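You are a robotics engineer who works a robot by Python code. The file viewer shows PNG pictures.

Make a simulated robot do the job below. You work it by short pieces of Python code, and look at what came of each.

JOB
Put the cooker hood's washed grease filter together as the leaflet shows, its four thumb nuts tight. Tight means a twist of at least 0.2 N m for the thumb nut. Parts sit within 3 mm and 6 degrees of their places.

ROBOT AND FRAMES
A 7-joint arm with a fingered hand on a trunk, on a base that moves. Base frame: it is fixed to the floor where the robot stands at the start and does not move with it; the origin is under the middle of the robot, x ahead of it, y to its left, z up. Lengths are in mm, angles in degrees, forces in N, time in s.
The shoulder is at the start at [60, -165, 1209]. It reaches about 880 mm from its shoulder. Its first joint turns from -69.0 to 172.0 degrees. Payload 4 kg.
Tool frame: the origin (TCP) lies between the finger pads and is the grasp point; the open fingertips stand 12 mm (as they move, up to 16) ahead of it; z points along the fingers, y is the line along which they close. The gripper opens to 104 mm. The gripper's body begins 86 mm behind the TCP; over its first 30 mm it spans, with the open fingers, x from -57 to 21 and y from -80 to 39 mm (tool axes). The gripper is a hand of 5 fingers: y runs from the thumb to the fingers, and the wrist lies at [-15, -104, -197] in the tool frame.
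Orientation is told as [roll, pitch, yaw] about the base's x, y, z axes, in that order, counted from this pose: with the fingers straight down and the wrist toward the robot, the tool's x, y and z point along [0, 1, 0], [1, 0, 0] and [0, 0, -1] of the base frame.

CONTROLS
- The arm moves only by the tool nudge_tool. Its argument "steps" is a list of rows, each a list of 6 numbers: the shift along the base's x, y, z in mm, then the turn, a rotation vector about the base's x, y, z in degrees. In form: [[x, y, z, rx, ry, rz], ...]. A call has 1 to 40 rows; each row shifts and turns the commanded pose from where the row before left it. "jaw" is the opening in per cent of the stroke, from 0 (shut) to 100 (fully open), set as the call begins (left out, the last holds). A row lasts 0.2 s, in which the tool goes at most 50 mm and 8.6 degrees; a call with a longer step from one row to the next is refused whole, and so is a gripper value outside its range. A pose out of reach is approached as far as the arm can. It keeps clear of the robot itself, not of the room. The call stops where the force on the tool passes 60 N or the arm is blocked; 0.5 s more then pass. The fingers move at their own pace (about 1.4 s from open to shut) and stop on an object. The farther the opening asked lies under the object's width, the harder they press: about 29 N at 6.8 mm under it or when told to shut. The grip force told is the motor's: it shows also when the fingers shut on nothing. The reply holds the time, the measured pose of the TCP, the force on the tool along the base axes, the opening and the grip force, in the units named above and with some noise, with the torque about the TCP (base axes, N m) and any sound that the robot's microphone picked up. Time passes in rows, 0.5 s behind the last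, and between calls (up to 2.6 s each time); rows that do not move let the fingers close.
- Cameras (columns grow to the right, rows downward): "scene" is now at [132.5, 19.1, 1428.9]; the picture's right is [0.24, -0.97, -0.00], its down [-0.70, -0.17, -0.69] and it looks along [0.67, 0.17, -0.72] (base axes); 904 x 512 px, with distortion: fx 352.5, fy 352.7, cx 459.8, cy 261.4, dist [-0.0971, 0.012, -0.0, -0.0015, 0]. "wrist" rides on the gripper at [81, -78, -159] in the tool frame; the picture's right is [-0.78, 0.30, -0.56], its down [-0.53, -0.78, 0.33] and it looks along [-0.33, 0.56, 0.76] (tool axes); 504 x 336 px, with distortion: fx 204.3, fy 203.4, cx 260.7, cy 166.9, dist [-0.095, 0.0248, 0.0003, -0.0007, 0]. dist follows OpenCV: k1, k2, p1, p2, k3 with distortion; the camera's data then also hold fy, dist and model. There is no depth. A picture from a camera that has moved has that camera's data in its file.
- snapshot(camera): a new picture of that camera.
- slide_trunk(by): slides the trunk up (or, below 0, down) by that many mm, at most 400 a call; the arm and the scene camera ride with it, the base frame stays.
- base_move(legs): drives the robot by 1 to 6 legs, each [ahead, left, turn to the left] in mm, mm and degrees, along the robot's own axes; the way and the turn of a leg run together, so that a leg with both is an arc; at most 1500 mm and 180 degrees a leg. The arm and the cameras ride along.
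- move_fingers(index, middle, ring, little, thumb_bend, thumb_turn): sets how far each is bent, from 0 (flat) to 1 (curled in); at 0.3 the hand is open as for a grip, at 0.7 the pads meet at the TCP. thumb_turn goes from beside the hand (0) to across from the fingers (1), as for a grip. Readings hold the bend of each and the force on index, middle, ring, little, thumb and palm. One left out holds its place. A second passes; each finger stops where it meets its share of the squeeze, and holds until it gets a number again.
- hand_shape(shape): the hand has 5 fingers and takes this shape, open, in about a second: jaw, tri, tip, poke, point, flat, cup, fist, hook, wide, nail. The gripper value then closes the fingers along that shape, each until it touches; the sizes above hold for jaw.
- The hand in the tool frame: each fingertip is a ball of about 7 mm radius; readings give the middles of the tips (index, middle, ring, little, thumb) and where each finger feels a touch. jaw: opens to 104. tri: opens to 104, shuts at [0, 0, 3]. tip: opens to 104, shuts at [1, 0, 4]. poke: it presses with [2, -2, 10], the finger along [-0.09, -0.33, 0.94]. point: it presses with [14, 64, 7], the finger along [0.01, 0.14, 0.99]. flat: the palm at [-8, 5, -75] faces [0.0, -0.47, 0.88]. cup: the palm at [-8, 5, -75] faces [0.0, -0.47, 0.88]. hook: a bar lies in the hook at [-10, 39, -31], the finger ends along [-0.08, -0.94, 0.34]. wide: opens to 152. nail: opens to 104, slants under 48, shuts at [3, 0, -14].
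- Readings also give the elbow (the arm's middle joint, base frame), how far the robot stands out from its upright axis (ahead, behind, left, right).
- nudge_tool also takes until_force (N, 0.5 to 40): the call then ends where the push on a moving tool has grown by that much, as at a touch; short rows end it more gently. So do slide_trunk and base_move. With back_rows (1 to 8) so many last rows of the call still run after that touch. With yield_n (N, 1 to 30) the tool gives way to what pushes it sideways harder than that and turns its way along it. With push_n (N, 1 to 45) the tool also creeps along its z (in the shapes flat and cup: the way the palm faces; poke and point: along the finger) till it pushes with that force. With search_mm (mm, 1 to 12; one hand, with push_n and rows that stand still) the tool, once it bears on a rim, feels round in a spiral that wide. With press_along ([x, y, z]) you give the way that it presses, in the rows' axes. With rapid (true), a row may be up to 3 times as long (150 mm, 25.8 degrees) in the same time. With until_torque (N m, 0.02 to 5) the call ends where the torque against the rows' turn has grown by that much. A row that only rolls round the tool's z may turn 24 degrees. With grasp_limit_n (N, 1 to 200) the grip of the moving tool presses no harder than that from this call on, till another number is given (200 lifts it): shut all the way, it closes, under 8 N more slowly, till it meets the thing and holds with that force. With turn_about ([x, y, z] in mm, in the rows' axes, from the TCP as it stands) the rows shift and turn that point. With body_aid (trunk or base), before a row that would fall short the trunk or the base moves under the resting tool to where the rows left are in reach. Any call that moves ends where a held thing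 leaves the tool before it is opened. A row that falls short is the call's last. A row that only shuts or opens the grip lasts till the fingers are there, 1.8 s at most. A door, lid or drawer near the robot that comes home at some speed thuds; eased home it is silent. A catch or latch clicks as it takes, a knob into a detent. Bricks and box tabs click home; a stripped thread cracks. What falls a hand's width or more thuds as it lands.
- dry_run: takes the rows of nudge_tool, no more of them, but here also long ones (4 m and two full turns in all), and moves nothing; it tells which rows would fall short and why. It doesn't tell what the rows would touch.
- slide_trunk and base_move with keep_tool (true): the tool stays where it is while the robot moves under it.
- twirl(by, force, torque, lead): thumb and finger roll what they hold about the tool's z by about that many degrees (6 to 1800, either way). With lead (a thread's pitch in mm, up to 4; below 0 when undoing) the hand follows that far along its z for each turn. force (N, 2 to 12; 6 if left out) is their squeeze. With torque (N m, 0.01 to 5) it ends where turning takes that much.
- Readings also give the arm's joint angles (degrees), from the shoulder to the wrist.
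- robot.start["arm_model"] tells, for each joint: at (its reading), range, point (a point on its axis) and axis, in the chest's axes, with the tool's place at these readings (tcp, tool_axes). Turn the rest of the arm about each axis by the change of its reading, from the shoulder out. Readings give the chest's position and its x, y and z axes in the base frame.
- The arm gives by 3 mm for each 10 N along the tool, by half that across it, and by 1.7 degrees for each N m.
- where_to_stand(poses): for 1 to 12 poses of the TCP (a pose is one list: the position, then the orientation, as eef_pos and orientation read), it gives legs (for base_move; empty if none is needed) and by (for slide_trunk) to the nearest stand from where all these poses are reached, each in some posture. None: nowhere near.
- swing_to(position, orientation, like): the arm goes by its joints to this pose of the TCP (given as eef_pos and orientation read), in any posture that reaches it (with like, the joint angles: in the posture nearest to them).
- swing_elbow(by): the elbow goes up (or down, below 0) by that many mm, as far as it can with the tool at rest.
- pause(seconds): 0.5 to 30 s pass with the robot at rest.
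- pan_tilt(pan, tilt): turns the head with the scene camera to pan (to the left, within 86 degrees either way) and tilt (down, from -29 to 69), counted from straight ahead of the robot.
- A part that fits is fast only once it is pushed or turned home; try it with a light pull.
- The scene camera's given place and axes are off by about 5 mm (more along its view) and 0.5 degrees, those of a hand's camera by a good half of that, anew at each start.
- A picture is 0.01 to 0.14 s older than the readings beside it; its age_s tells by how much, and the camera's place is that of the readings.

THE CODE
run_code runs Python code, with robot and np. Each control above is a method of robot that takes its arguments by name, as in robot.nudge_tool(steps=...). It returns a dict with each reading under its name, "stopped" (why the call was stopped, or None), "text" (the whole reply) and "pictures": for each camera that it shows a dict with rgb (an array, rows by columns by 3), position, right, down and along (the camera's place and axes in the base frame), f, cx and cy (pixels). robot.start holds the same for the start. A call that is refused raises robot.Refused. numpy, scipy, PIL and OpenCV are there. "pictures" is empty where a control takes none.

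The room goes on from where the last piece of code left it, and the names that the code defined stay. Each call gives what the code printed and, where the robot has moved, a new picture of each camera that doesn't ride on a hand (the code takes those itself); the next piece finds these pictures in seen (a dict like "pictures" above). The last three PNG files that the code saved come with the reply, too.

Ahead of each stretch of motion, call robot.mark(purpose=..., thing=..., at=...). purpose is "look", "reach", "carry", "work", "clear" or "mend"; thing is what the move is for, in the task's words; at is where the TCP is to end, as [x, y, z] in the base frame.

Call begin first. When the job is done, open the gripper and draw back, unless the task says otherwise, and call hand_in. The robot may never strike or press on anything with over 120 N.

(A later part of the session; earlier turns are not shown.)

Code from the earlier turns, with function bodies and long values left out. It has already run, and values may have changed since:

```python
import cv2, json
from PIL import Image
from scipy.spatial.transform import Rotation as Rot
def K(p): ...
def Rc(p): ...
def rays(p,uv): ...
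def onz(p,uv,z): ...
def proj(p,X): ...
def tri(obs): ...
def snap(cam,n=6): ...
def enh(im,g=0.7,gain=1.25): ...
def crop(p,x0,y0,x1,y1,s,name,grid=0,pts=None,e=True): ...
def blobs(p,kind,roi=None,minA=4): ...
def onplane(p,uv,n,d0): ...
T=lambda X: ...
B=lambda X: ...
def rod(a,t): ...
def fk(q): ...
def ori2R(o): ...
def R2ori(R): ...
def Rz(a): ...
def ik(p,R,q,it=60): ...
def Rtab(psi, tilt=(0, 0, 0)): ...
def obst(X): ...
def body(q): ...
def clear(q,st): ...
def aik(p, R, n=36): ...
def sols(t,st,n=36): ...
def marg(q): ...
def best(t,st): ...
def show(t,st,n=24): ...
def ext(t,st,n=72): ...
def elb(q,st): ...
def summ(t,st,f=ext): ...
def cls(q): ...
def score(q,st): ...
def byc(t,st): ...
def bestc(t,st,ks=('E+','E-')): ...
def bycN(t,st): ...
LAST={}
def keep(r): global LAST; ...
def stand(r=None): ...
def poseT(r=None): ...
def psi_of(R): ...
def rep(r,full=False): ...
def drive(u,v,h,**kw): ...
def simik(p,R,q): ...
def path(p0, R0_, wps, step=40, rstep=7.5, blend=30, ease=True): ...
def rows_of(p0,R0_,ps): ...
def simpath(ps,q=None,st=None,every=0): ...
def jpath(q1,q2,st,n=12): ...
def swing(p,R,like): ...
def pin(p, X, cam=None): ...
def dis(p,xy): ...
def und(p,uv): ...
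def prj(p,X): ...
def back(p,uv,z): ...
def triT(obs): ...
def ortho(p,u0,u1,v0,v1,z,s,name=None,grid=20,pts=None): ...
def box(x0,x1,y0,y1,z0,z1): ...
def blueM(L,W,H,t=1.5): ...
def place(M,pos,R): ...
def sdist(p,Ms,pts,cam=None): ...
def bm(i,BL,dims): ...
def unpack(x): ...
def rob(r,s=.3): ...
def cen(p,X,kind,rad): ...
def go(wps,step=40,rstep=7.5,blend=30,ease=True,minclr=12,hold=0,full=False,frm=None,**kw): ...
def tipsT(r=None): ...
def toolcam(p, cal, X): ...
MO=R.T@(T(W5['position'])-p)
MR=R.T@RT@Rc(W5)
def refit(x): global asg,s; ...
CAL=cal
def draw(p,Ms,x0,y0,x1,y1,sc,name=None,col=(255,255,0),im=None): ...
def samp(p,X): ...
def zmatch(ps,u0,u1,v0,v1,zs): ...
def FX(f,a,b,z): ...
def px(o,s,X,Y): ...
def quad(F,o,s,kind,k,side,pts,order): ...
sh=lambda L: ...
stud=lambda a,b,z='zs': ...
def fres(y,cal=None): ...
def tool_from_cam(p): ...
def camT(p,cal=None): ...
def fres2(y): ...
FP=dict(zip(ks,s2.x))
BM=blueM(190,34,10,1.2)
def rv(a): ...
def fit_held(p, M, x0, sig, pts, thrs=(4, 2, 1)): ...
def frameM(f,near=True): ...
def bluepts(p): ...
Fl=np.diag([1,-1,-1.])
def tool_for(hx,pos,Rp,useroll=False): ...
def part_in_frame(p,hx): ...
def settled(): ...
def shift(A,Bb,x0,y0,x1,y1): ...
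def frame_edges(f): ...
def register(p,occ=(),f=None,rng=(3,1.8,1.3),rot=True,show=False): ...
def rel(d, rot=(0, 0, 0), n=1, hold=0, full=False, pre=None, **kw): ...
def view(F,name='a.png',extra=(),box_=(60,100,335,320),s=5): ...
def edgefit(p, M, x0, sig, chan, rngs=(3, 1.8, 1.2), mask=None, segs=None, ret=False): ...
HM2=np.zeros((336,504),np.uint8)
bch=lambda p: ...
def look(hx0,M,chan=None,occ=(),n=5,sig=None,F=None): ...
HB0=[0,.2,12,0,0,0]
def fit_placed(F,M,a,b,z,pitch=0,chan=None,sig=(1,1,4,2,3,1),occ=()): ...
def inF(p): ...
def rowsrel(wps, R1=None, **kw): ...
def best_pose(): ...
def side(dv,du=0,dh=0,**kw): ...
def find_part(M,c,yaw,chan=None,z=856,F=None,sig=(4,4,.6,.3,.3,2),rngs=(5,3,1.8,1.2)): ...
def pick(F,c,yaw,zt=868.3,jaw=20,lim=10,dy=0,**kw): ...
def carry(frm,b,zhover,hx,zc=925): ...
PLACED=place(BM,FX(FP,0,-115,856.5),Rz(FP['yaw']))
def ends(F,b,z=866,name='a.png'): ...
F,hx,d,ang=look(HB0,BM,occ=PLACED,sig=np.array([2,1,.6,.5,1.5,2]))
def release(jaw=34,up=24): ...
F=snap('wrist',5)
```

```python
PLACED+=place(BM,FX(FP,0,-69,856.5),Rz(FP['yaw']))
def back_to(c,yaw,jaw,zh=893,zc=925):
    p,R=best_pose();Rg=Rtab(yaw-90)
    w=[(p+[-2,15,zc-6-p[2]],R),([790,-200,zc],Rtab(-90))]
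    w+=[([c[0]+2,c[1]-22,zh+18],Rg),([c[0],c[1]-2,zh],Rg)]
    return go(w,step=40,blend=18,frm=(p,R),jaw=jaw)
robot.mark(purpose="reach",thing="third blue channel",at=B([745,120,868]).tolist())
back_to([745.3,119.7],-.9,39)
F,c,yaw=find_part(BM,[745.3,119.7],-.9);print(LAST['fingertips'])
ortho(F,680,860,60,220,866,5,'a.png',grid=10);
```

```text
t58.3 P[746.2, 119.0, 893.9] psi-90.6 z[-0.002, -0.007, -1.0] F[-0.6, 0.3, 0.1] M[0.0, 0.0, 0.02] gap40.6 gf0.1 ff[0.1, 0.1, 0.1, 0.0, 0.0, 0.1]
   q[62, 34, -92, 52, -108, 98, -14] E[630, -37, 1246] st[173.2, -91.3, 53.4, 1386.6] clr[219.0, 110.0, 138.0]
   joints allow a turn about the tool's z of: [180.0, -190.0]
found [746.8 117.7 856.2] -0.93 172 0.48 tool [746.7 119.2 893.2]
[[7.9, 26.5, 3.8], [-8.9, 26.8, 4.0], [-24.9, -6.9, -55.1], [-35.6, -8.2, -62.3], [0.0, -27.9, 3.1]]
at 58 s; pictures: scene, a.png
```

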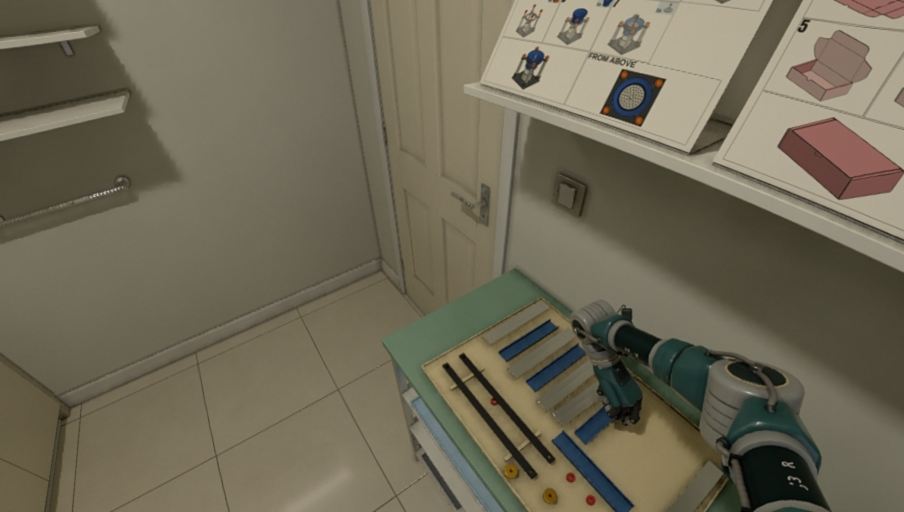

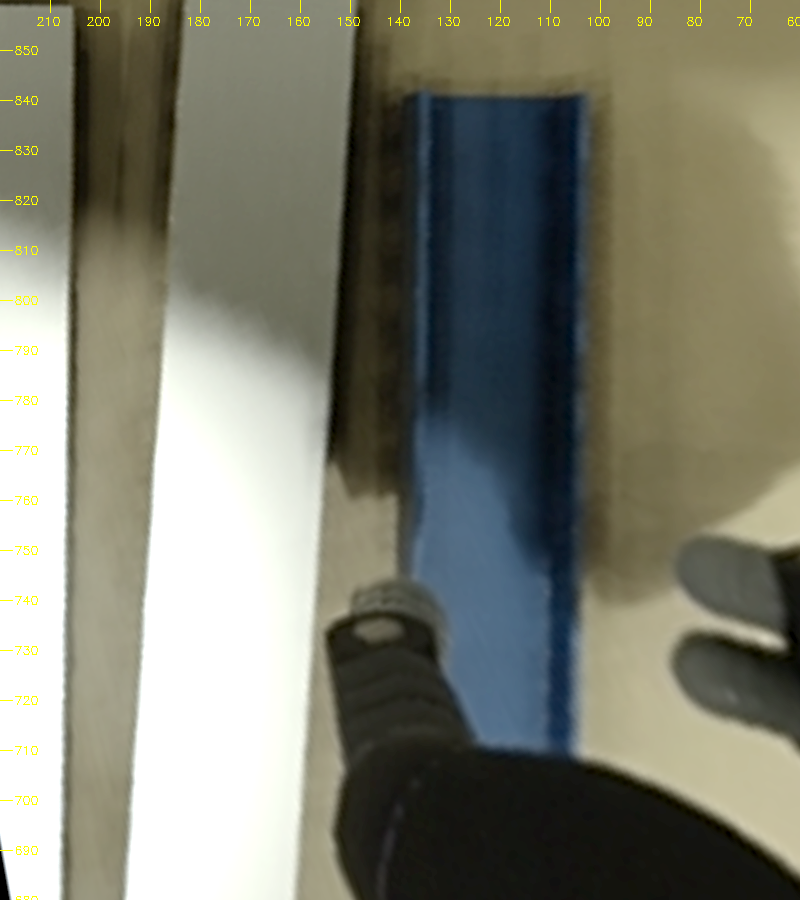

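```python
rch=lambda p:60*np.log((p['rgbf']@np.array([.3,.7,0],np.float32)+6)/(p['rgbf'][...,2]+6))
def find_part(M,c,yaw,chan=None,z=856.3,F=None,sig=(4,4,.6,.3,.3,2),rngs=(5,3,1.8)):
    F=F or snap('wrist',5);F['off']=np.zeros(3);t,R=tool_from_cam(F);X=np.r_[c,z];Rp=Rz(yaw)
    h0=np.r_[R.T@(X-t),np.degrees(Rot.from_matrix(R.T@Rp@Fl).as_rotvec())]
    h,n,sd=edgefit(F,M,h0,np.array(sig,float),(chan or rch)(F),rngs=rngs)
    if chan is None: h,n,sd=edgefit(F,M,h,np.array(sig,float),bch(F),rngs=(1.4,1.1))
    c=t+R@h[:3];Rp=R@rv(h[3:])@Fl;F['Mh']=place(M,c,Rp);F['tool']=(t,R)
    yaw=np.degrees(np.arctan2(Rp[1,0],Rp[0,0]));print('found',c.round(1),round(yaw,2),n,sd,'tool',t.round(1));return F,c,yaw
F,c,yaw=find_part(BM,[745.3,119.7],-.9,F=F)
def down(F,c,yaw,zt=868.3,dy=0,force=3):
    t,R=F['tool'];t=t.copy();t[2]=(t[2]+poseT()[0][2])/2;Rg=Rtab(yaw-90);c=np.array(c)+Rz(yaw)@[0,dy,0]
    go([([c[0],c[1],zt+14],Rg),([c[0],c[1],zt],Rg)],step=6,blend=2,frm=(t,R),until_force=force,full=True);return np.array([c[0],c[1],zt]),Rg
if abs(c[1]-120.6)<1.2:
    frm=down(F,c,yaw,dy=-2.2);G=snap('wrist',3);crop(G,150,130,335,300,5,'a.png',grid=20);
```

```text
found [746.9 117.3 855.4] -0.88 166 0.42 tool [746.7 119.2 893.2]
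at 58 s; pictures: none, as the robot has not moved
```

```python
im=draw(F,F['Mh'],120,125,320,270,7);t,R=F['tool']
h0=np.r_[R.T@(np.r_[746,120.6,856.3]-t),np.degrees(Rot.from_matrix(R.T@Rz(-.9)@Fl).as_rotvec())]
h,tg_,e=edgefit(F,BM,h0,np.array([4,4,.6,.3,.3,2]),bch(F),rngs=(1.8,1.2),ret=True);print((t+R@h[:3]).round(1),len(e),e.std())
c_=crop(F,120,125,320,270,7,None)
for (u,v),k in zip(tg_,e): cv2.circle(c_,(int((u-120+.5)*7),int((v-125+.5)*7)),2,(255,0,0) if k>.3 else (0,255,255) if k<-.3 else (255,255,0),-1)
Image.fromarray(im).save('a.png');Image.fromarray(c_).save('b.png')
```

```text
[746.7 120.4 856.2] 149 0.24676128271105374
at 58 s; pictures: a.png, b.png
```

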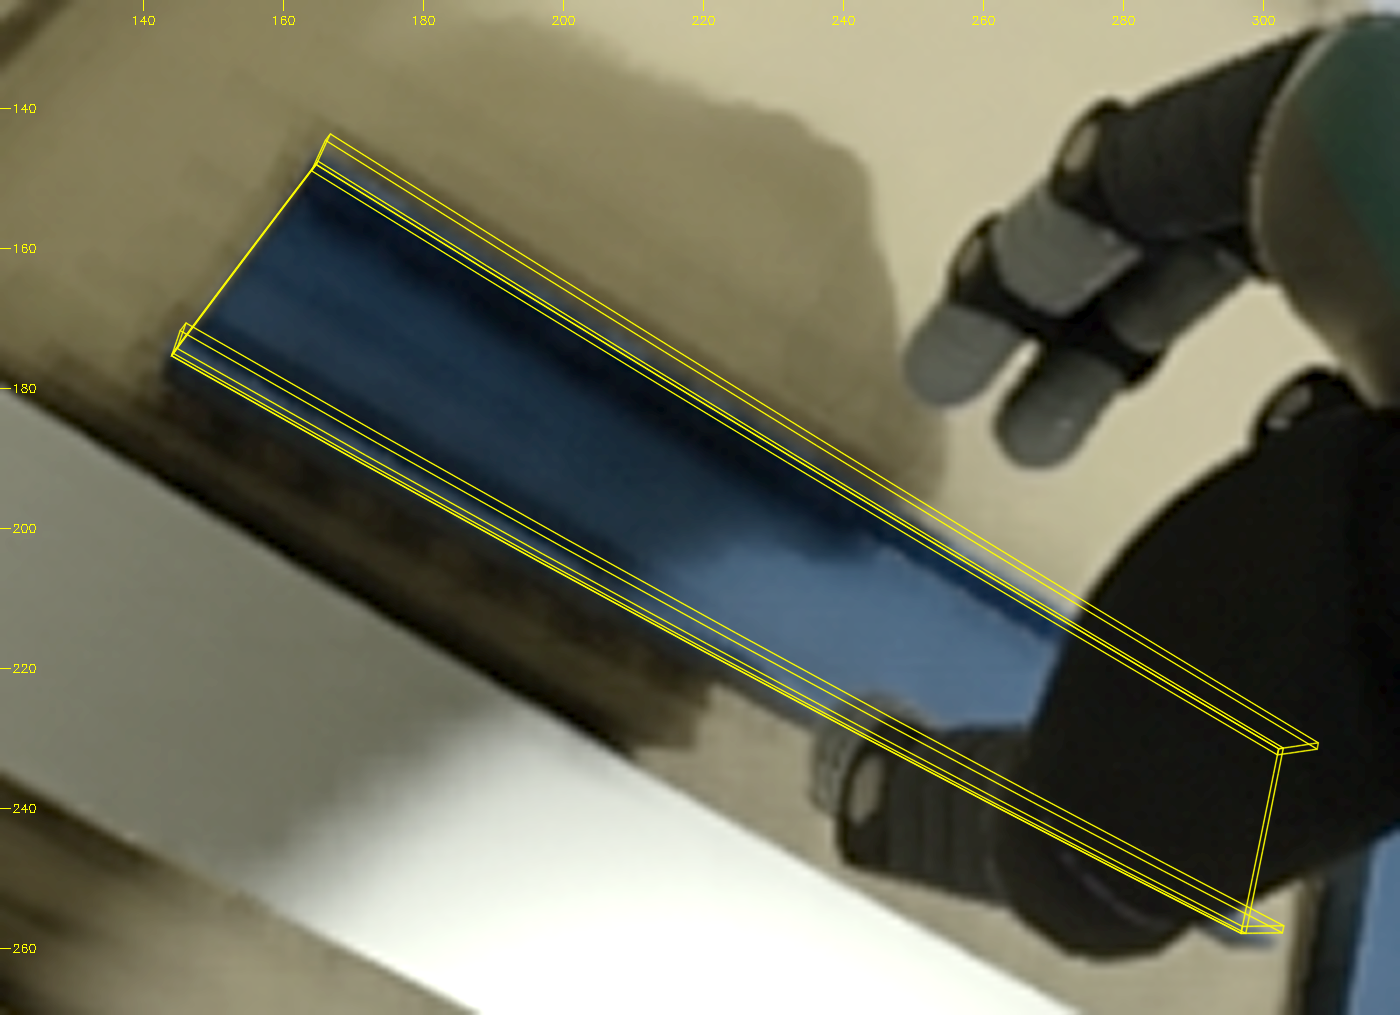

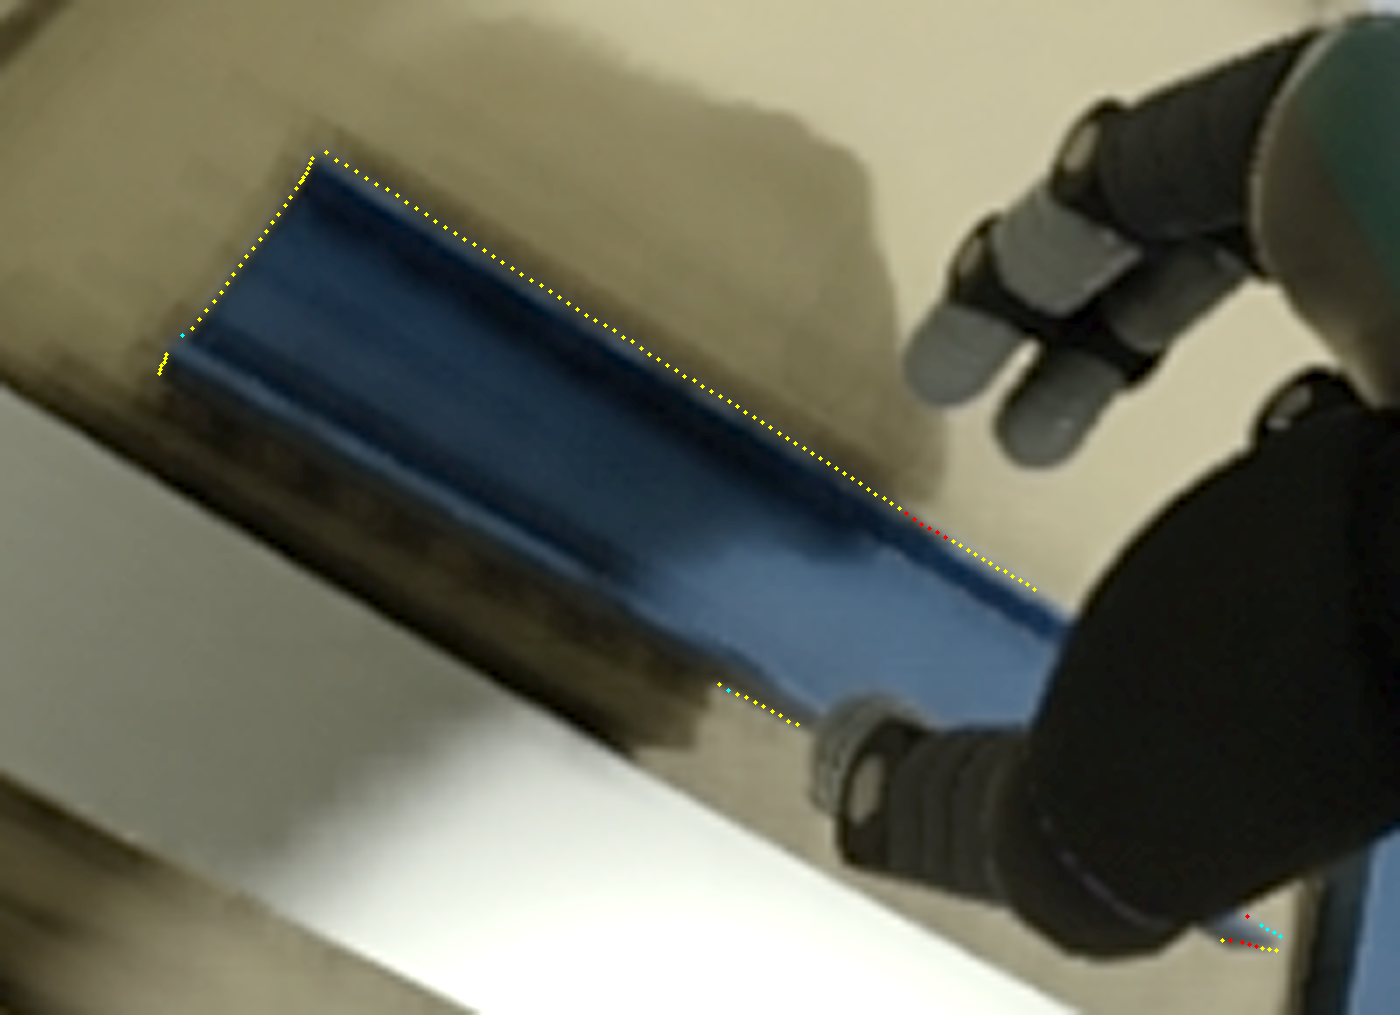

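```python
def find_part(M,c,yaw,chan=None,z=856.3,F=None,sig=(4,4,.6,.3,.3,2),rngs=(2.5,1.6,1.2)):
    F=F or snap('wrist',5);F['off']=np.zeros(3);t,R=tool_from_cam(F);Rp=Rz(yaw);out=[];ch=(chan or bch)(F)
    for dx,dy in ((0,0),(0,2.5),(0,-2.5),(3,0),(-3,0)):
        X=np.r_[c,z]+Rp@[dx,dy,0];h0=np.r_[R.T@(X-t),np.degrees(Rot.from_matrix(R.T@Rp@Fl).as_rotvec())]
        h,tg_,e=edgefit(F,M,h0,np.array(sig,float),ch,rngs=rngs,ret=True);out.append((int((np.abs(e)<.3).sum()-(np.abs(e)>.5).sum()),h,len(e),e.std().round(2)))
    sc,h,n,sd=max(out,key=lambda o:o[0])
    c=t+R@h[:3];Rp=R@rv(h[3:])@Fl;F['Mh']=place(M,c,Rp);F['tool']=(t,R)
    yaw=np.degrees(np.arctan2(Rp[1,0],Rp[0,0]));print('found',c.round(1),round(yaw,2),n,sd,[o[0] for o in out],'tool',t.round(1));return F,c,yaw
F,c,yaw=find_part(BM,[745.3,119.7],-.9,F=F)
if abs(c[1]-120.5)<1.0:
    frm=down(F,c,yaw,dy=-2.0);G=snap('wrist',3);crop(G,150,130,335,300,5,'a.png',grid=20);
```

```text
found [746.8 117.3 856.3] -0.53 160 0.22 [106, 124, 127, 93, 94] tool [746.7 119.2 893.2]
at 58 s; pictures: none, as the robot has not moved
```

```python
def silscore(p,M,x,chan):
    cam=(MO+MR@CAL['wrist'][:3],MR@rv(CAL['wrist'][3:]));Ms=[b@(rv(x[3:])@Fl).T+x[:3] for b in M]
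    uv=np.vstack([dis(p,pin(p,b,cam)) for b in Ms]);x0,y0=np.maximum(uv.min(0)-8,0).astype(int);x1,y1=np.minimum(uv.max(0)+8,[503,335]).astype(int)
    U,V=np.meshgrid(np.arange(x0,x1),np.arange(y0,y1));U=U.ravel();V=V.ravel();k=HM2[V,U]==0;U=U[k];V=V[k]
    d=sdist(p,Ms,und(p,np.c_[U,V]),cam);w=d*np.exp(-d*d/2/1.2**2)
    wp=np.maximum(w,0);wn=np.maximum(-w,0);c=chan[V,U];return float((wp@c)/wp.sum()-(wn@c)/wn.sum())
def find_part(M,c,yaw,chan=None,z=856.3,F=None,sig=(4,4,.6,.3,.3,2),rngs=(2.5,1.6,1.2)):
    F=F or snap('wrist',5);F['off']=np.zeros(3);t,R=tool_from_cam(F);Rp=Rz(yaw);out=[];ch=(chan or bch)(F)
    for dx,dy in ((0,0),(0,2.5),(0,-2.5),(3,0),(-3,0)):
        X=np.r_[c,z]+Rp@[dx,dy,0];h0=np.r_[R.T@(X-t),np.degrees(Rot.from_matrix(R.T@Rp@Fl).as_rotvec())]
        h,n,sd=edgefit(F,M,h0,np.array(sig,float),ch,rngs=rngs);out.append((silscore(F,M,h,ch),h,n,sd))
    sc,h,n,sd=max(out,key=lambda o:o[0])
    c=t+R@h[:3];Rp=R@rv(h[3:])@Fl;F['Mh']=place(M,c,Rp);F['tool']=(t,R)
    yaw=np.degrees(np.arctan2(Rp[1,0],Rp[0,0]));print('found',c.round(1),round(yaw,2),n,sd,[(round(o[0],1),round((t+R@o[1][:3])[1],1)) for o in out],'tool',t.round(1));return F,c,yaw
F,c,yaw=find_part(BM,[745.3,119.7],-.9,F=F)
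if abs(c[1]-120.5)<1.0:
    frm=down(F,c,yaw,dy=-2.0);G=snap('wrist',3);crop(G,150,130,335,300,5,'a.png',grid=20);
```

```text
found [746.7 120.4 856.2] -0.63 149 0.25 [(17.5, np.float64(117.6)), (19.4, np.float64(120.4)), (17.0, np.float64(117.3)), (17.7, np.float64(117.8)), (13.4, np.float64(117.7))] tool [746.7 119.2 893.2]
t60.0 P[745.7, 117.0, 867.8] psi-91.0 z[0.0, 0.002, -1.0] F[0.9, 1.2, 0.3] M[0.04, -0.01, 0.01] gap40.6 gf0.0 ff[0.0, 0.0, 0.1, 0.0, 0.1, 0.0]
   q[59, 32, -92, 47, -109, 95, -15] E[619, -32, 1237] st[173.1, -91.1, 53.4, 1386.5] clr[219.0, 111.0, 153.0]
   joints allow a turn about the tool's z of: [40.0, -200.0]
   tips[[7.9, 26.5, 3.8], [-8.9, 26.8, 4.0], [-24.9, -6.9, -55.1], [-35.6, -8.2, -62.3], [0.0, -27.9, 3.1]] bend[0.54, 0.55, 0.95, 0.96, 0.54, 1.0]
at 60 s; pictures: scene, a.png
```

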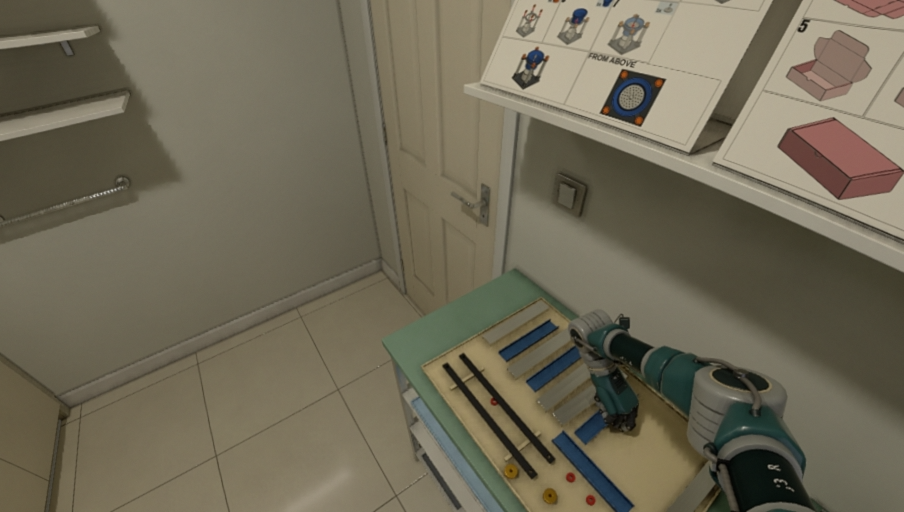

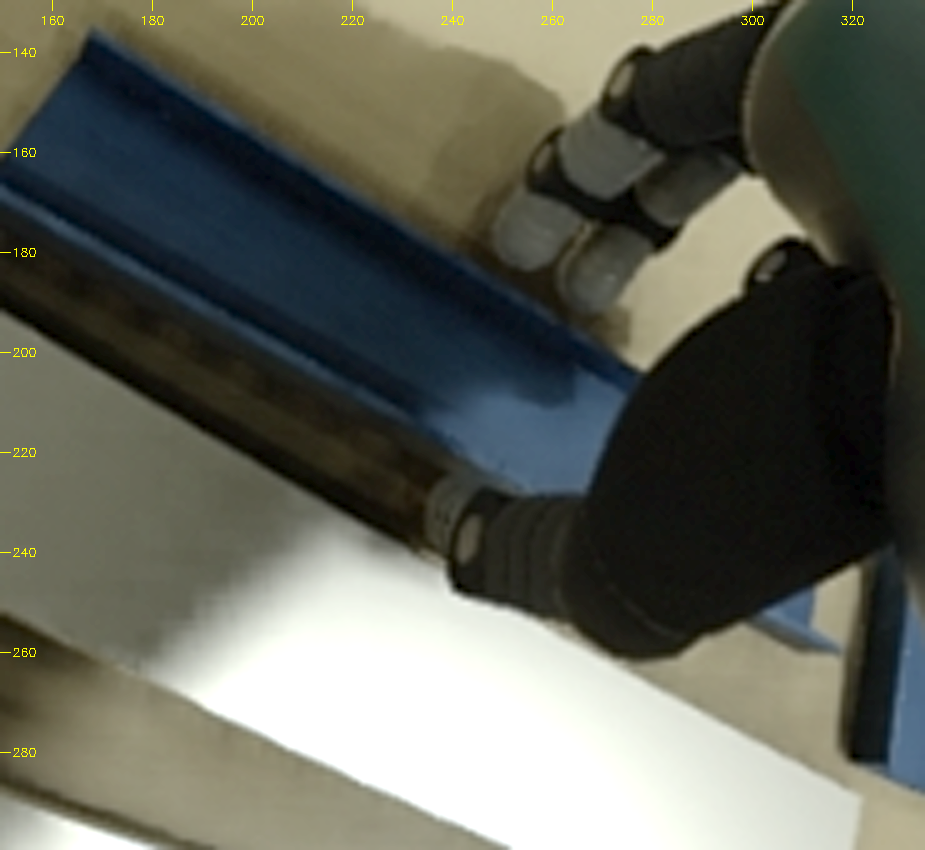

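```python
def close(jaw=20,lim=10): return rep(robot.nudge_tool(steps=[[0]*6]*2,jaw=jaw,grasp_limit_n=lim))
def carry(frm,b,zhover,hx,zc=925,sag=(0,3,0)):
    p,R=frm;tp,tR=tool_for(hx,FX(FP,0,b,zhover),Rz(FP['yaw']));tp=tp+sag
    w=[(p+[0,0,16],R),(p+[5,-15,zc-8-p[2]],R),([790,min(-200,p[1]-60),zc],tR)]
    if tp[1]<-330: w+=[([tp[0],tp[1]+30,zc-8],tR)]
    w+=[([tp[0],tp[1],tp[2]+12],tR),(tp,tR)]
    return go(w,step=36,blend=14,frm=frm,hold=0)
close()
robot.mark(purpose="carry",thing="third blue channel",at=B(FX(FP,0,-23,872)).tolist())
r=carry(frm,-23,876,np.array([0,-.2,12,0,0,-.6]),sag=(1,3.5,0))
F,hx,d,ang=look(HB0,BM,occ=PLACED);view(F,box_=(110,90,335,300),s=4)
```

```text
t61.5 P[745.7, 116.8, 867.9] psi-91.1 z[0.0, 0.002, -1.0] F[-0.8, -0.6, 1.0] M[-0.0, -0.04, -0.01] gap28.5 gf10.5 ff[5.5, 3.8, 0.0, 0.1, 9.4, 0.0]
   q[59, 32, -92, 47, -109, 95, -15] E[619, -32, 1237] st[173.0, -91.2, 53.4, 1386.5] clr[219.0, 111.0, 153.0]
   mean force: [0.02, 0.11, 0.11] / touch: [[9.1, 14.8, 4.7], [-8.8, 15.0, 4.0], -, -, [-0.3, -19.1, 3.2]] / joints allow a turn about the tool's z of: [40.0, -200.0]
t66.0 P[799.6, -480.2, 889.3] psi-89.9 z[0.003, 0.005, -1.0] F[-0.1, 0.4, -1.3] M[0.02, 0.02, -0.01] gap28.1 gf9.9 ff[5.5, 4.1, 0.0, 0.1, 9.4, 0.1]
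   q[32, 89, -108, 64, -94, 42, -45] E[610, -338, 1365] st[173.5, -95.5, 53.4, 1387.1] clr[75.0, 58.0, 57.0]
   touch: [[8.3, 15.8, 4.3], [-9.1, 14.4, 3.7], -, -, [0.7, -18.9, 2.5]] / joints allow a turn about the tool's z of: [40.0, -40.0]
held [ 1.46 -2.14 12.22 -0.02  0.07 -1.35] 220 0.3 reg [ 0.44 -0.84 -0.01  0.02  0.02  0.08] 441 0.2 
  part a,b,z [  1.4  -19.37 875.75] ang [ 0.32 -0.2   0.57]
at 66 s; pictures: scene, a.png
```

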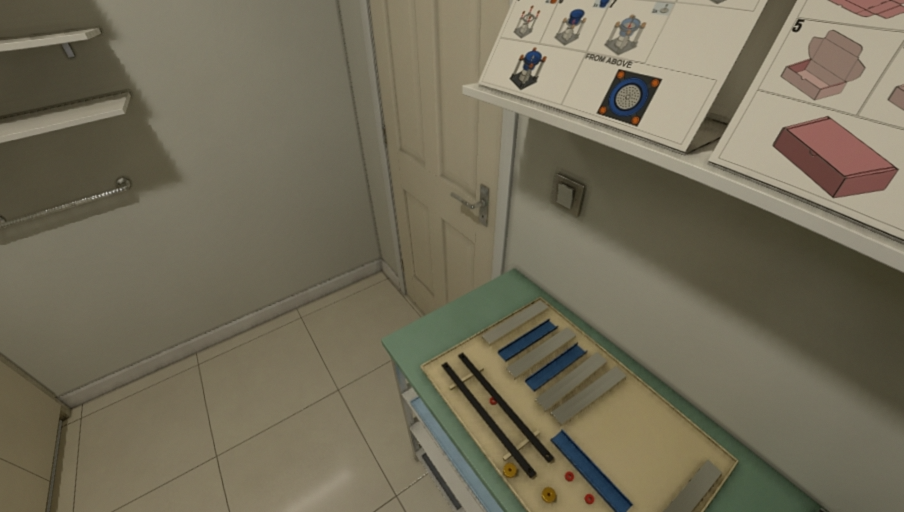

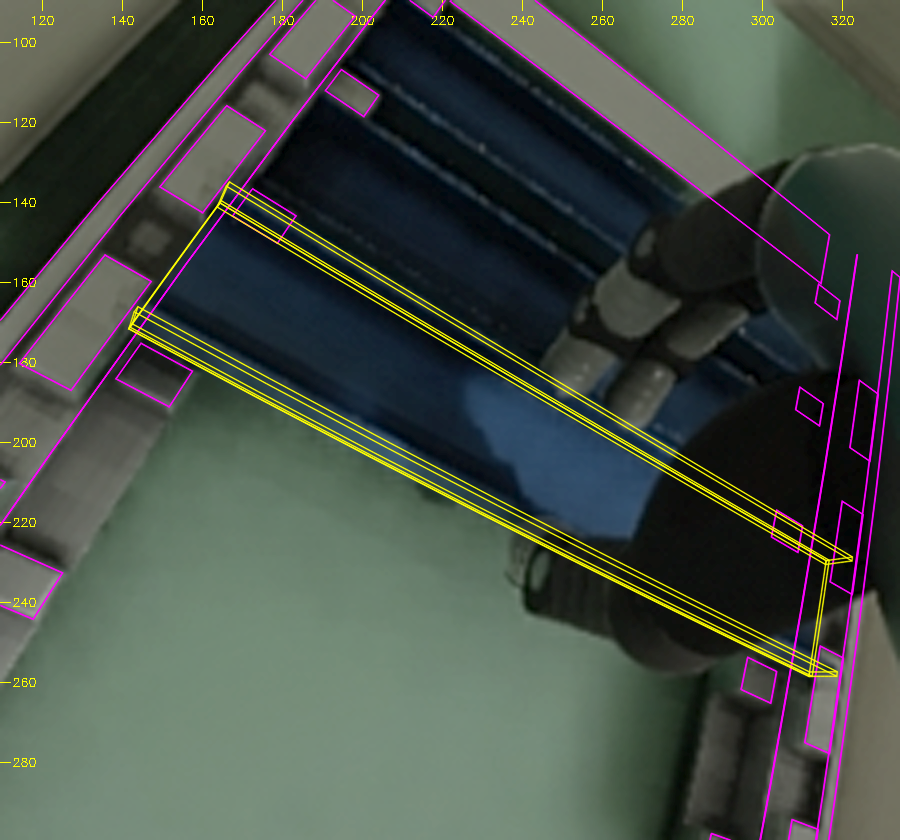

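```python
import re
def touches(r=None):
    r=r or LAST;l=[x for x in r['text'].split('\n') if x.startswith('touch:')]
    return eval(re.sub(r'(?<=[\[ ])-(?=[,\]])','None',l[0][6:].strip())) if l else [None]*5
def hprior(z=12):
    t=touches();return [0,(np.mean([k[1] for k in t[:2] if k])+t[4][1])/2,z,0,0,-.6]
def setdown(d,ang,b,zend=859.5,a=-.4,force=2.0,zmid=868):
    Rf=Rz(FP['yaw']);e=Rf@[a-d[0],b-d[1],0];dz1=zmid-d[2]
    rows=[np.r_[B(e*.7)+[0,0,dz1*.25],0,0,-ang[2]*.7].tolist(),np.r_[B(e*.3)+[0,0,dz1*.35],0,0,-ang[2]*.3].tolist(),[0,0,dz1*.4,0,0,0]]
    n=int(np.ceil((zmid-zend)/1.7));rows+=[[0,0,(zend-zmid)/n,0,0,0]]*n
    return rep(robot.nudge_tool(steps=rows,until_force=force))
hp=hprior();setdown(d,ang,-23)
F,hx,d,ang=look(hp,BM,occ=PLACED,sig=np.array([2,1,.6,.5,1.5,2]));ends(F,-23)
```

```text
t68.0 P[797.1, -484.6, 876.6] psi-90.5 z[0.002, 0.005, -1.0] F[-1.0, 0.8, 1.3] M[-0.03, 0.02, -0.01] gap27.5 gf9.6 ff[5.7, 5.5, 0.1, 0.0, 9.5, 0.0]
   q[31, 86, -109, 61, -91, 40, -46] E[616, -331, 1350] st[173.5, -94.3, 53.4, 1386.5] clr[69.0, 59.0, 63.0]
   STOP stopped in row 8: the force on the tool changed by as much as was asked; the commanded pose now lies on the row's line, as far along as the tool got
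   touch: [[9.1, 14.9, 4.2], [-9.7, 18.7, 6.3], -, -, [0.2, -19.1, 3.0]] / joints allow a turn about the tool's z of: [40.0, -40.0] / stopped in row 8: the force on the tool changed by as much as was asked; the commanded pose now lies on the row's line, as far along as the tool got
held [-0.11 -2.94 11.79 -0.12  2.24 -0.22] 119 0.3 reg [ 0.09 -0.66 -0.5  -0.02  0.01 -0.08] 443 0.2 
  part a,b,z [ -2.21 -22.93 862.52] ang [ 0.1  -2.26 -1.13]
at 68 s; pictures: scene, a.png
```

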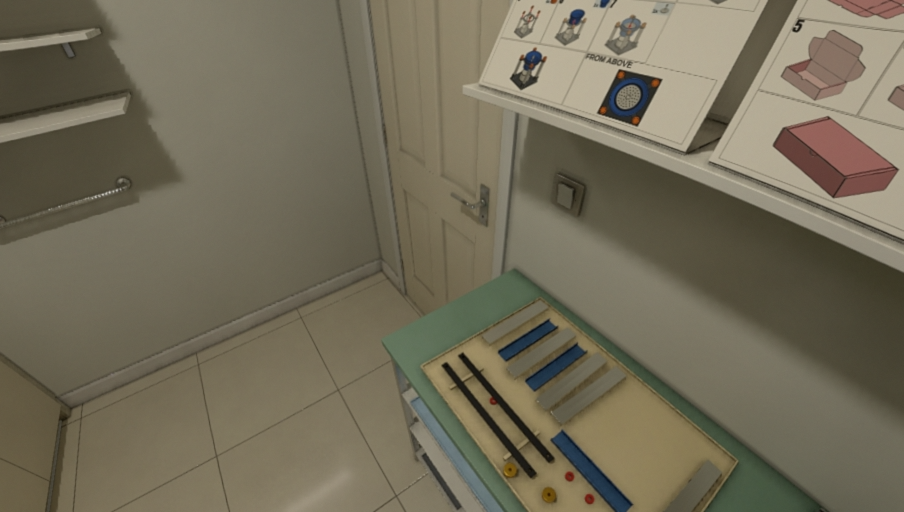

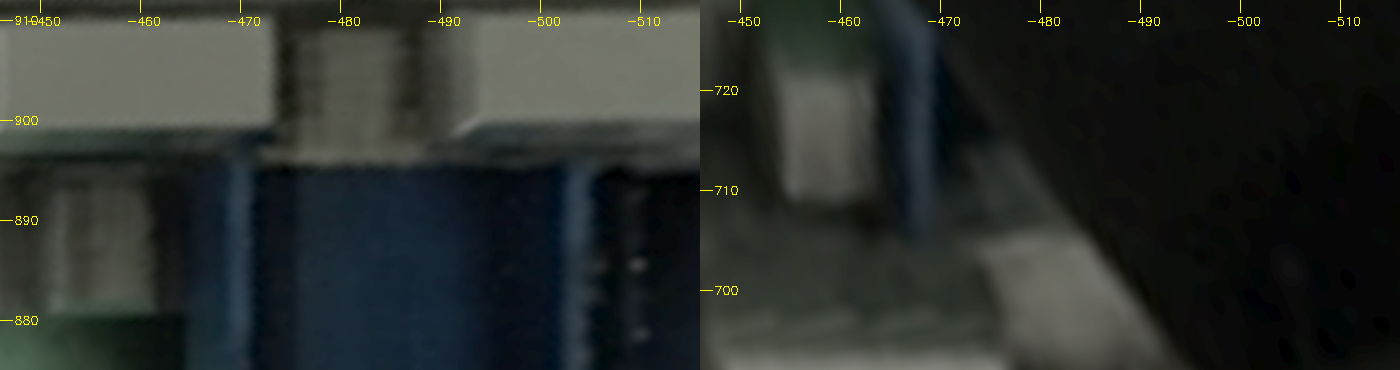

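```python
rel([-1.2,0,0],hold=1)
F,hx,d,ang=look(hp,BM,occ=PLACED,sig=np.array([2,1,.6,.5,2.5,2]));ends(F,-23)
```

```text
t68.5 P[796.9, -484.7, 876.7] psi-90.4 z[0.002, 0.005, -1.0] F[0.4, 0.9, 0.6] M[-0.06, 0.05, 0.02] gap27.5 gf9.6 ff[5.6, 5.3, 0.0, 0.0, 9.6, 0.0]
   q[30, 87, -109, 61, -91, 40, -46] E[618, -329, 1353] st[173.7, -94.2, 53.4, 1386.5] clr[69.0, 59.0, 63.0]
   touch: [[9.6, 14.3, 4.6], [-9.3, 17.8, 5.2], -, -, [-0.1, -18.8, 3.1]] / joints allow a turn about the tool's z of: [40.0, -40.0]
held [-0.1  -2.61 11.91 -0.07  2.95 -0.91] 120 0.25 reg [ 0.11 -0.62 -0.48 -0.02  0.01 -0.08] 444 0.2 
  part a,b,z [ -2.41 -23.34 862.49] ang [ 0.21 -3.   -0.43]
at 69 s; pictures: scene, a.png
```

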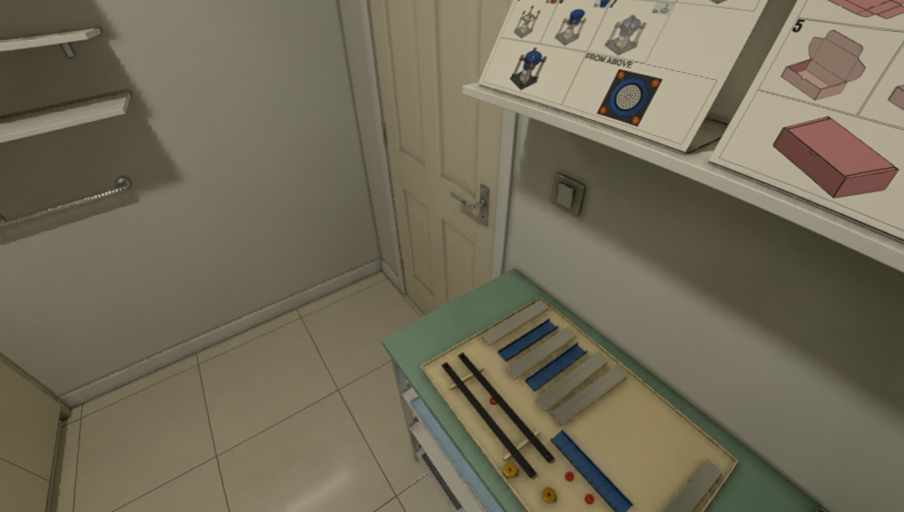

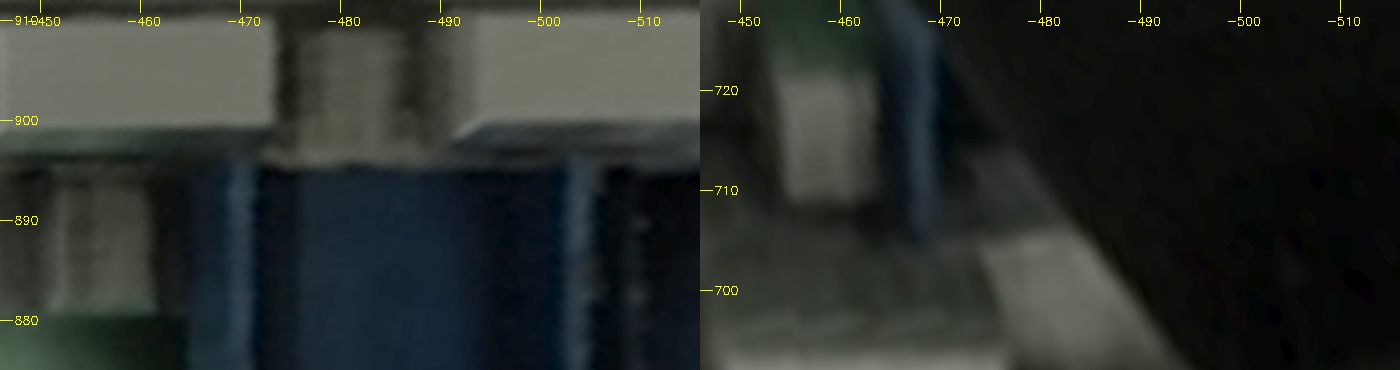

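```python
rel([-.8,0,.5],hold=1)
F,hx,d,ang=look(hp,BM,occ=PLACED,sig=np.array([2,1,.6,.5,2.5,2]));ends(F,-23)
```

```text
t69.0 P[796.1, -484.8, 876.0] psi-90.4 z[0.004, 0.005, -1.0] F[1.8, 0.1, 1.3] M[-0.06, -0.0, -0.01] gap27.2 gf9.8 ff[5.6, 4.9, 0.1, 0.0, 9.6, 0.1]
   q[30, 87, -109, 61, -91, 40, -46] E[616, -330, 1352] st[173.9, -94.5, 53.4, 1386.9] clr[69.0, 60.0, 62.0]
   touch: [[9.0, 15.2, 3.8], [-9.0, 18.2, 4.9], -, -, [0.2, -18.7, 2.6]] / joints allow a turn about the tool's z of: [40.0, -40.0]
held [ 2.54 -2.4  11.98 -0.01  3.68 -1.27] 155 0.42 reg [-1.4  -0.5  -1.5  -0.    0.04 -0.08] 449 0.23 
  part a,b,z [ -0.58 -23.79 862.54] ang [ 0.32 -3.93 -0.03]
at 69 s; pictures: scene, a.png
```

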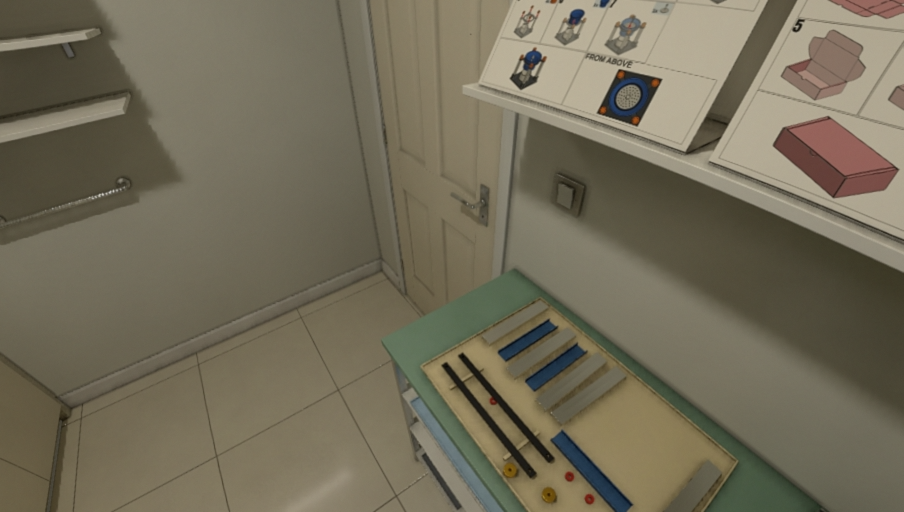

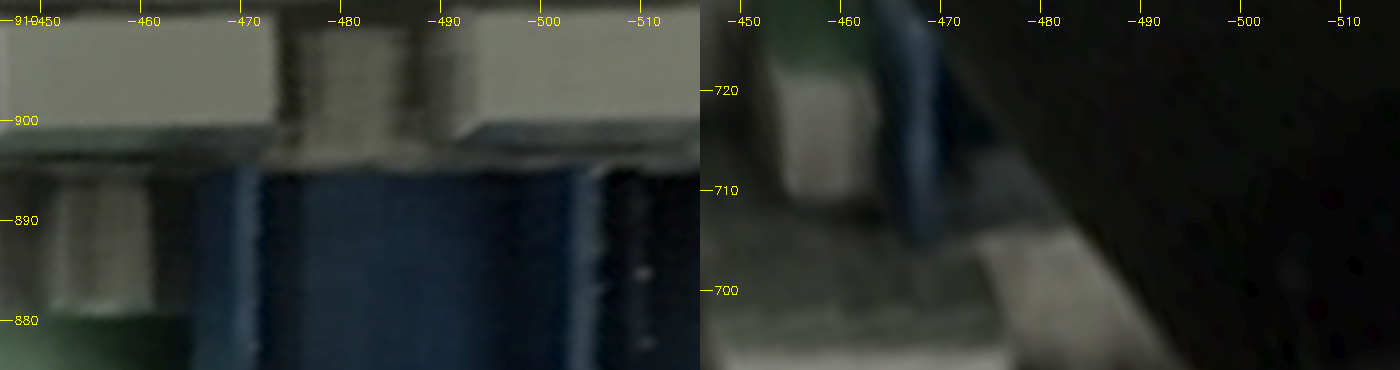

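```python
robot.mark(purpose="clear",thing="third blue channel",at=B([799,-483,900]).tolist())
release(jaw=37)
F=snap('wrist',5);fit_placed(F,BM,0,-23,856.5,occ=PLACED);crop(F,110,110,335,300,4,'a.png',grid=20);ends(F,-23,name='b.png')
```

```text
t70.7 P[795.0, -483.8, 878.0] psi-90.5 z[0.002, 0.003, -1.0] F[0.4, 4.1, 5.7] M[-0.1, 0.08, 0.02] gap37.9 gf0.0 ff[2.8, 4.0, 0.0, 0.0, 0.1, 0.1]
   q[30, 87, -109, 61, -91, 40, -46] E[616, -330, 1352] st[172.1, -93.1, 53.4, 1386.4] clr[67.0, 62.0, 64.0]
   touch: [[5.3, 26.6, 10.7], [-10.2, 26.5, 10.6], -, -, -] / joints allow a turn about the tool's z of: [40.0, -40.0]
t72.4 P[793.9, -482.6, 901.3] psi-90.3 z[0.002, 0.007, -1.0] F[0.1, 0.1, 0.3] M[0.01, -0.01, 0.0] gap38.4 gf0.0 ff[0.0, 0.0, 0.0, 0.0, 0.0, 0.1]
   q[32, 91, -107, 66, -95, 42, -45] E[608, -342, 1373] st[174.4, -95.6, 53.4, 1387.3] clr[79.0, 60.0, 54.0]
   joints allow a turn about the tool's z of: [50.0, -40.0]
placed [  0.35 -24.16 859.95] [ 0.58 -0.2  -1.67] 234 0.21 reg [-0.17 -1.02 -2.46  0.03  0.   -0.02] ends z [860.3 859.6]
at 72 s; pictures: scene, a.png, b.png
```

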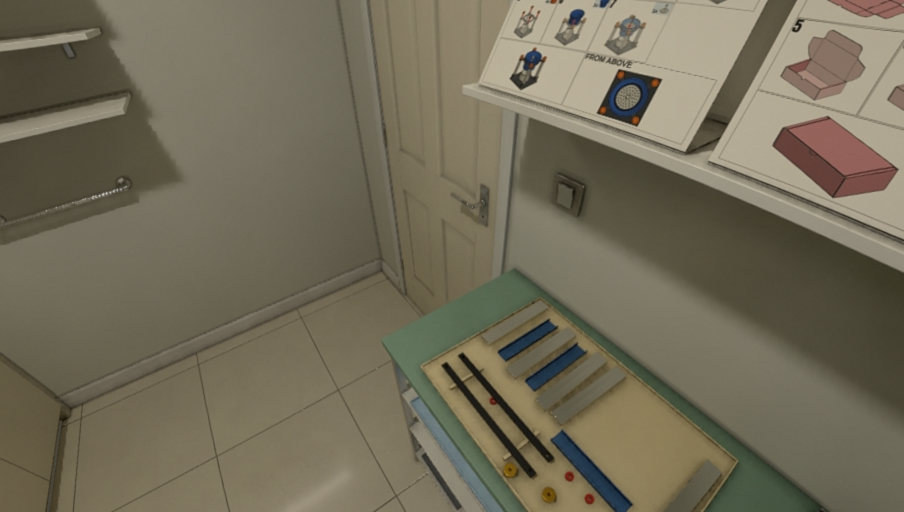

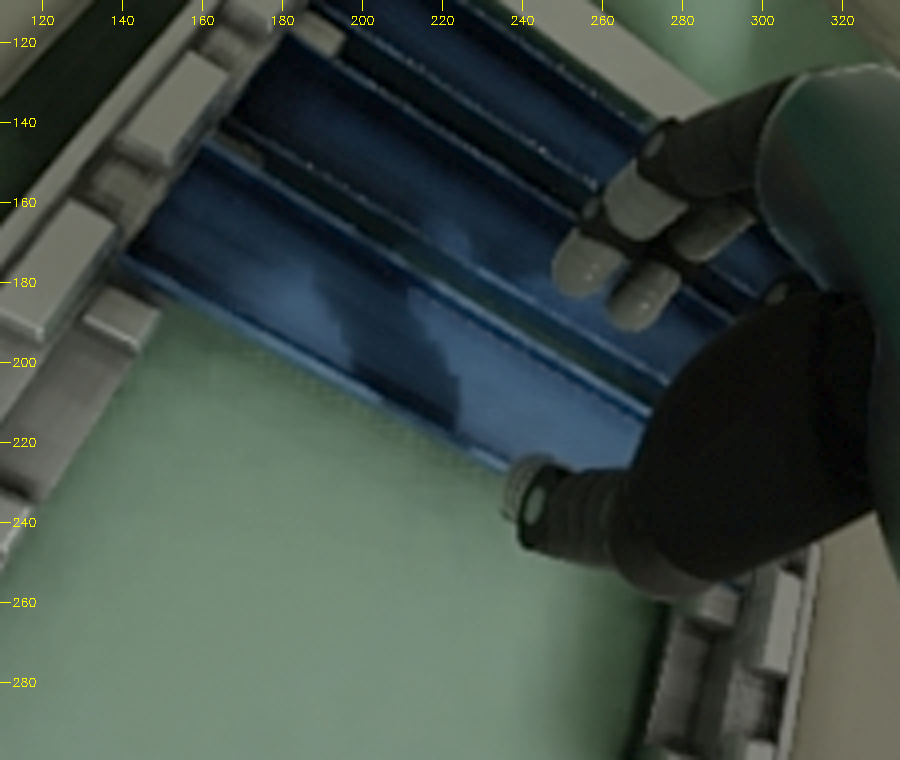

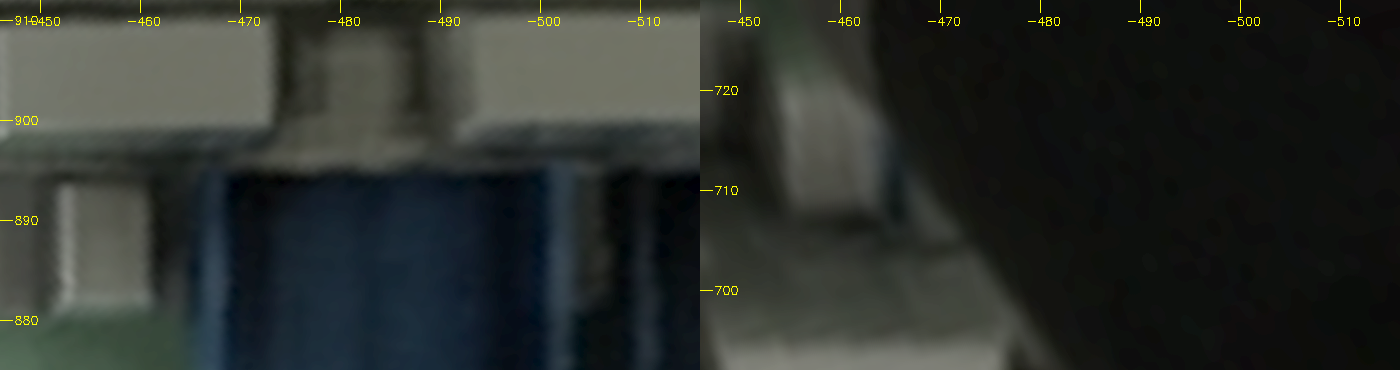

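```python
def nudge_far(F,a,b0,db,z,force=2.5):
    t=inF(F['tool'][0]);d=np.array([a,b0,z])-t
    rows=[np.r_[B(Rz(FP['yaw'])@(d*w)),0,0,0].tolist() for w in ([.4,.4,.15],[.45,.45,.3],[.15,.15,.3],[0,0,.25])]
    rep(robot.nudge_tool(steps=rows));return rel([0,db,0],n=4,until_force=force)
robot.mark(purpose="mend",thing="third blue channel's far end",at=B(FX(FP,38,-20,877)).tolist())
nudge_far(F,38,-26,5.7,877.3)
F=snap('wrist',5);fit_placed(F,BM,0,-23,856.5,occ=PLACED);crop(F,130,110,335,300,4,'a.png',grid=20);ends(F,-23,name='b.png')
```

```text
t73.5 P[836.9, -484.7, 879.5] psi-90.3 z[0.0, 0.005, -1.0] F[-0.8, -0.0, 0.5] M[-0.02, -0.03, 0.01] gap38.4 gf0.1 ff[0.5, 0.2, 0.1, 0.1, 0.0, 0.0]
   q[30, 82, -106, 48, -82, 43, -58] E[621, -316, 1324] st[174.3, -95.1, 53.4, 1387.4] clr[86.0, 17.0, 75.0]
   touch: [[12.6, 26.2, 12.3], -, -, -, -] / joints allow a turn about the tool's z of: [20.0, -40.0]
t74.9 P[837.2, -481.0, 878.3] psi-90.3 z[0.002, 0.003, -1.0] F[-0.6, 0.9, -0.4] M[-0.01, -0.01, 0.01] gap38.1 gf0.0 ff[0.0, 0.1, 0.1, 0.0, 0.0, 0.1]
   q[31, 82, -106, 49, -83, 43, -57] E[622, -318, 1326] st[174.9, -95.6, 53.4, 1387.3] clr[86.0, 18.0, 74.0]
   STOP stopped in row 4: the force on the tool changed by as much as was asked; the commanded pose now lies on the row's line, as far along as the tool got
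   joints allow a turn about the tool's z of: [20.0, -40.0] / stopped in row 4: the force on the tool changed by as much as was asked; the commanded pose now lies on the row's line, as far along as the tool got
placed [ -0.51 -24.88 859.66] [ 2.51 -0.09 -1.66] 147 0.3 reg [ 0.65 -1.63 -1.08 -0.02 -0.03 -0.1 ] ends z [859.8 859.5]
at 75 s; pictures: scene, a.png, b.png
```

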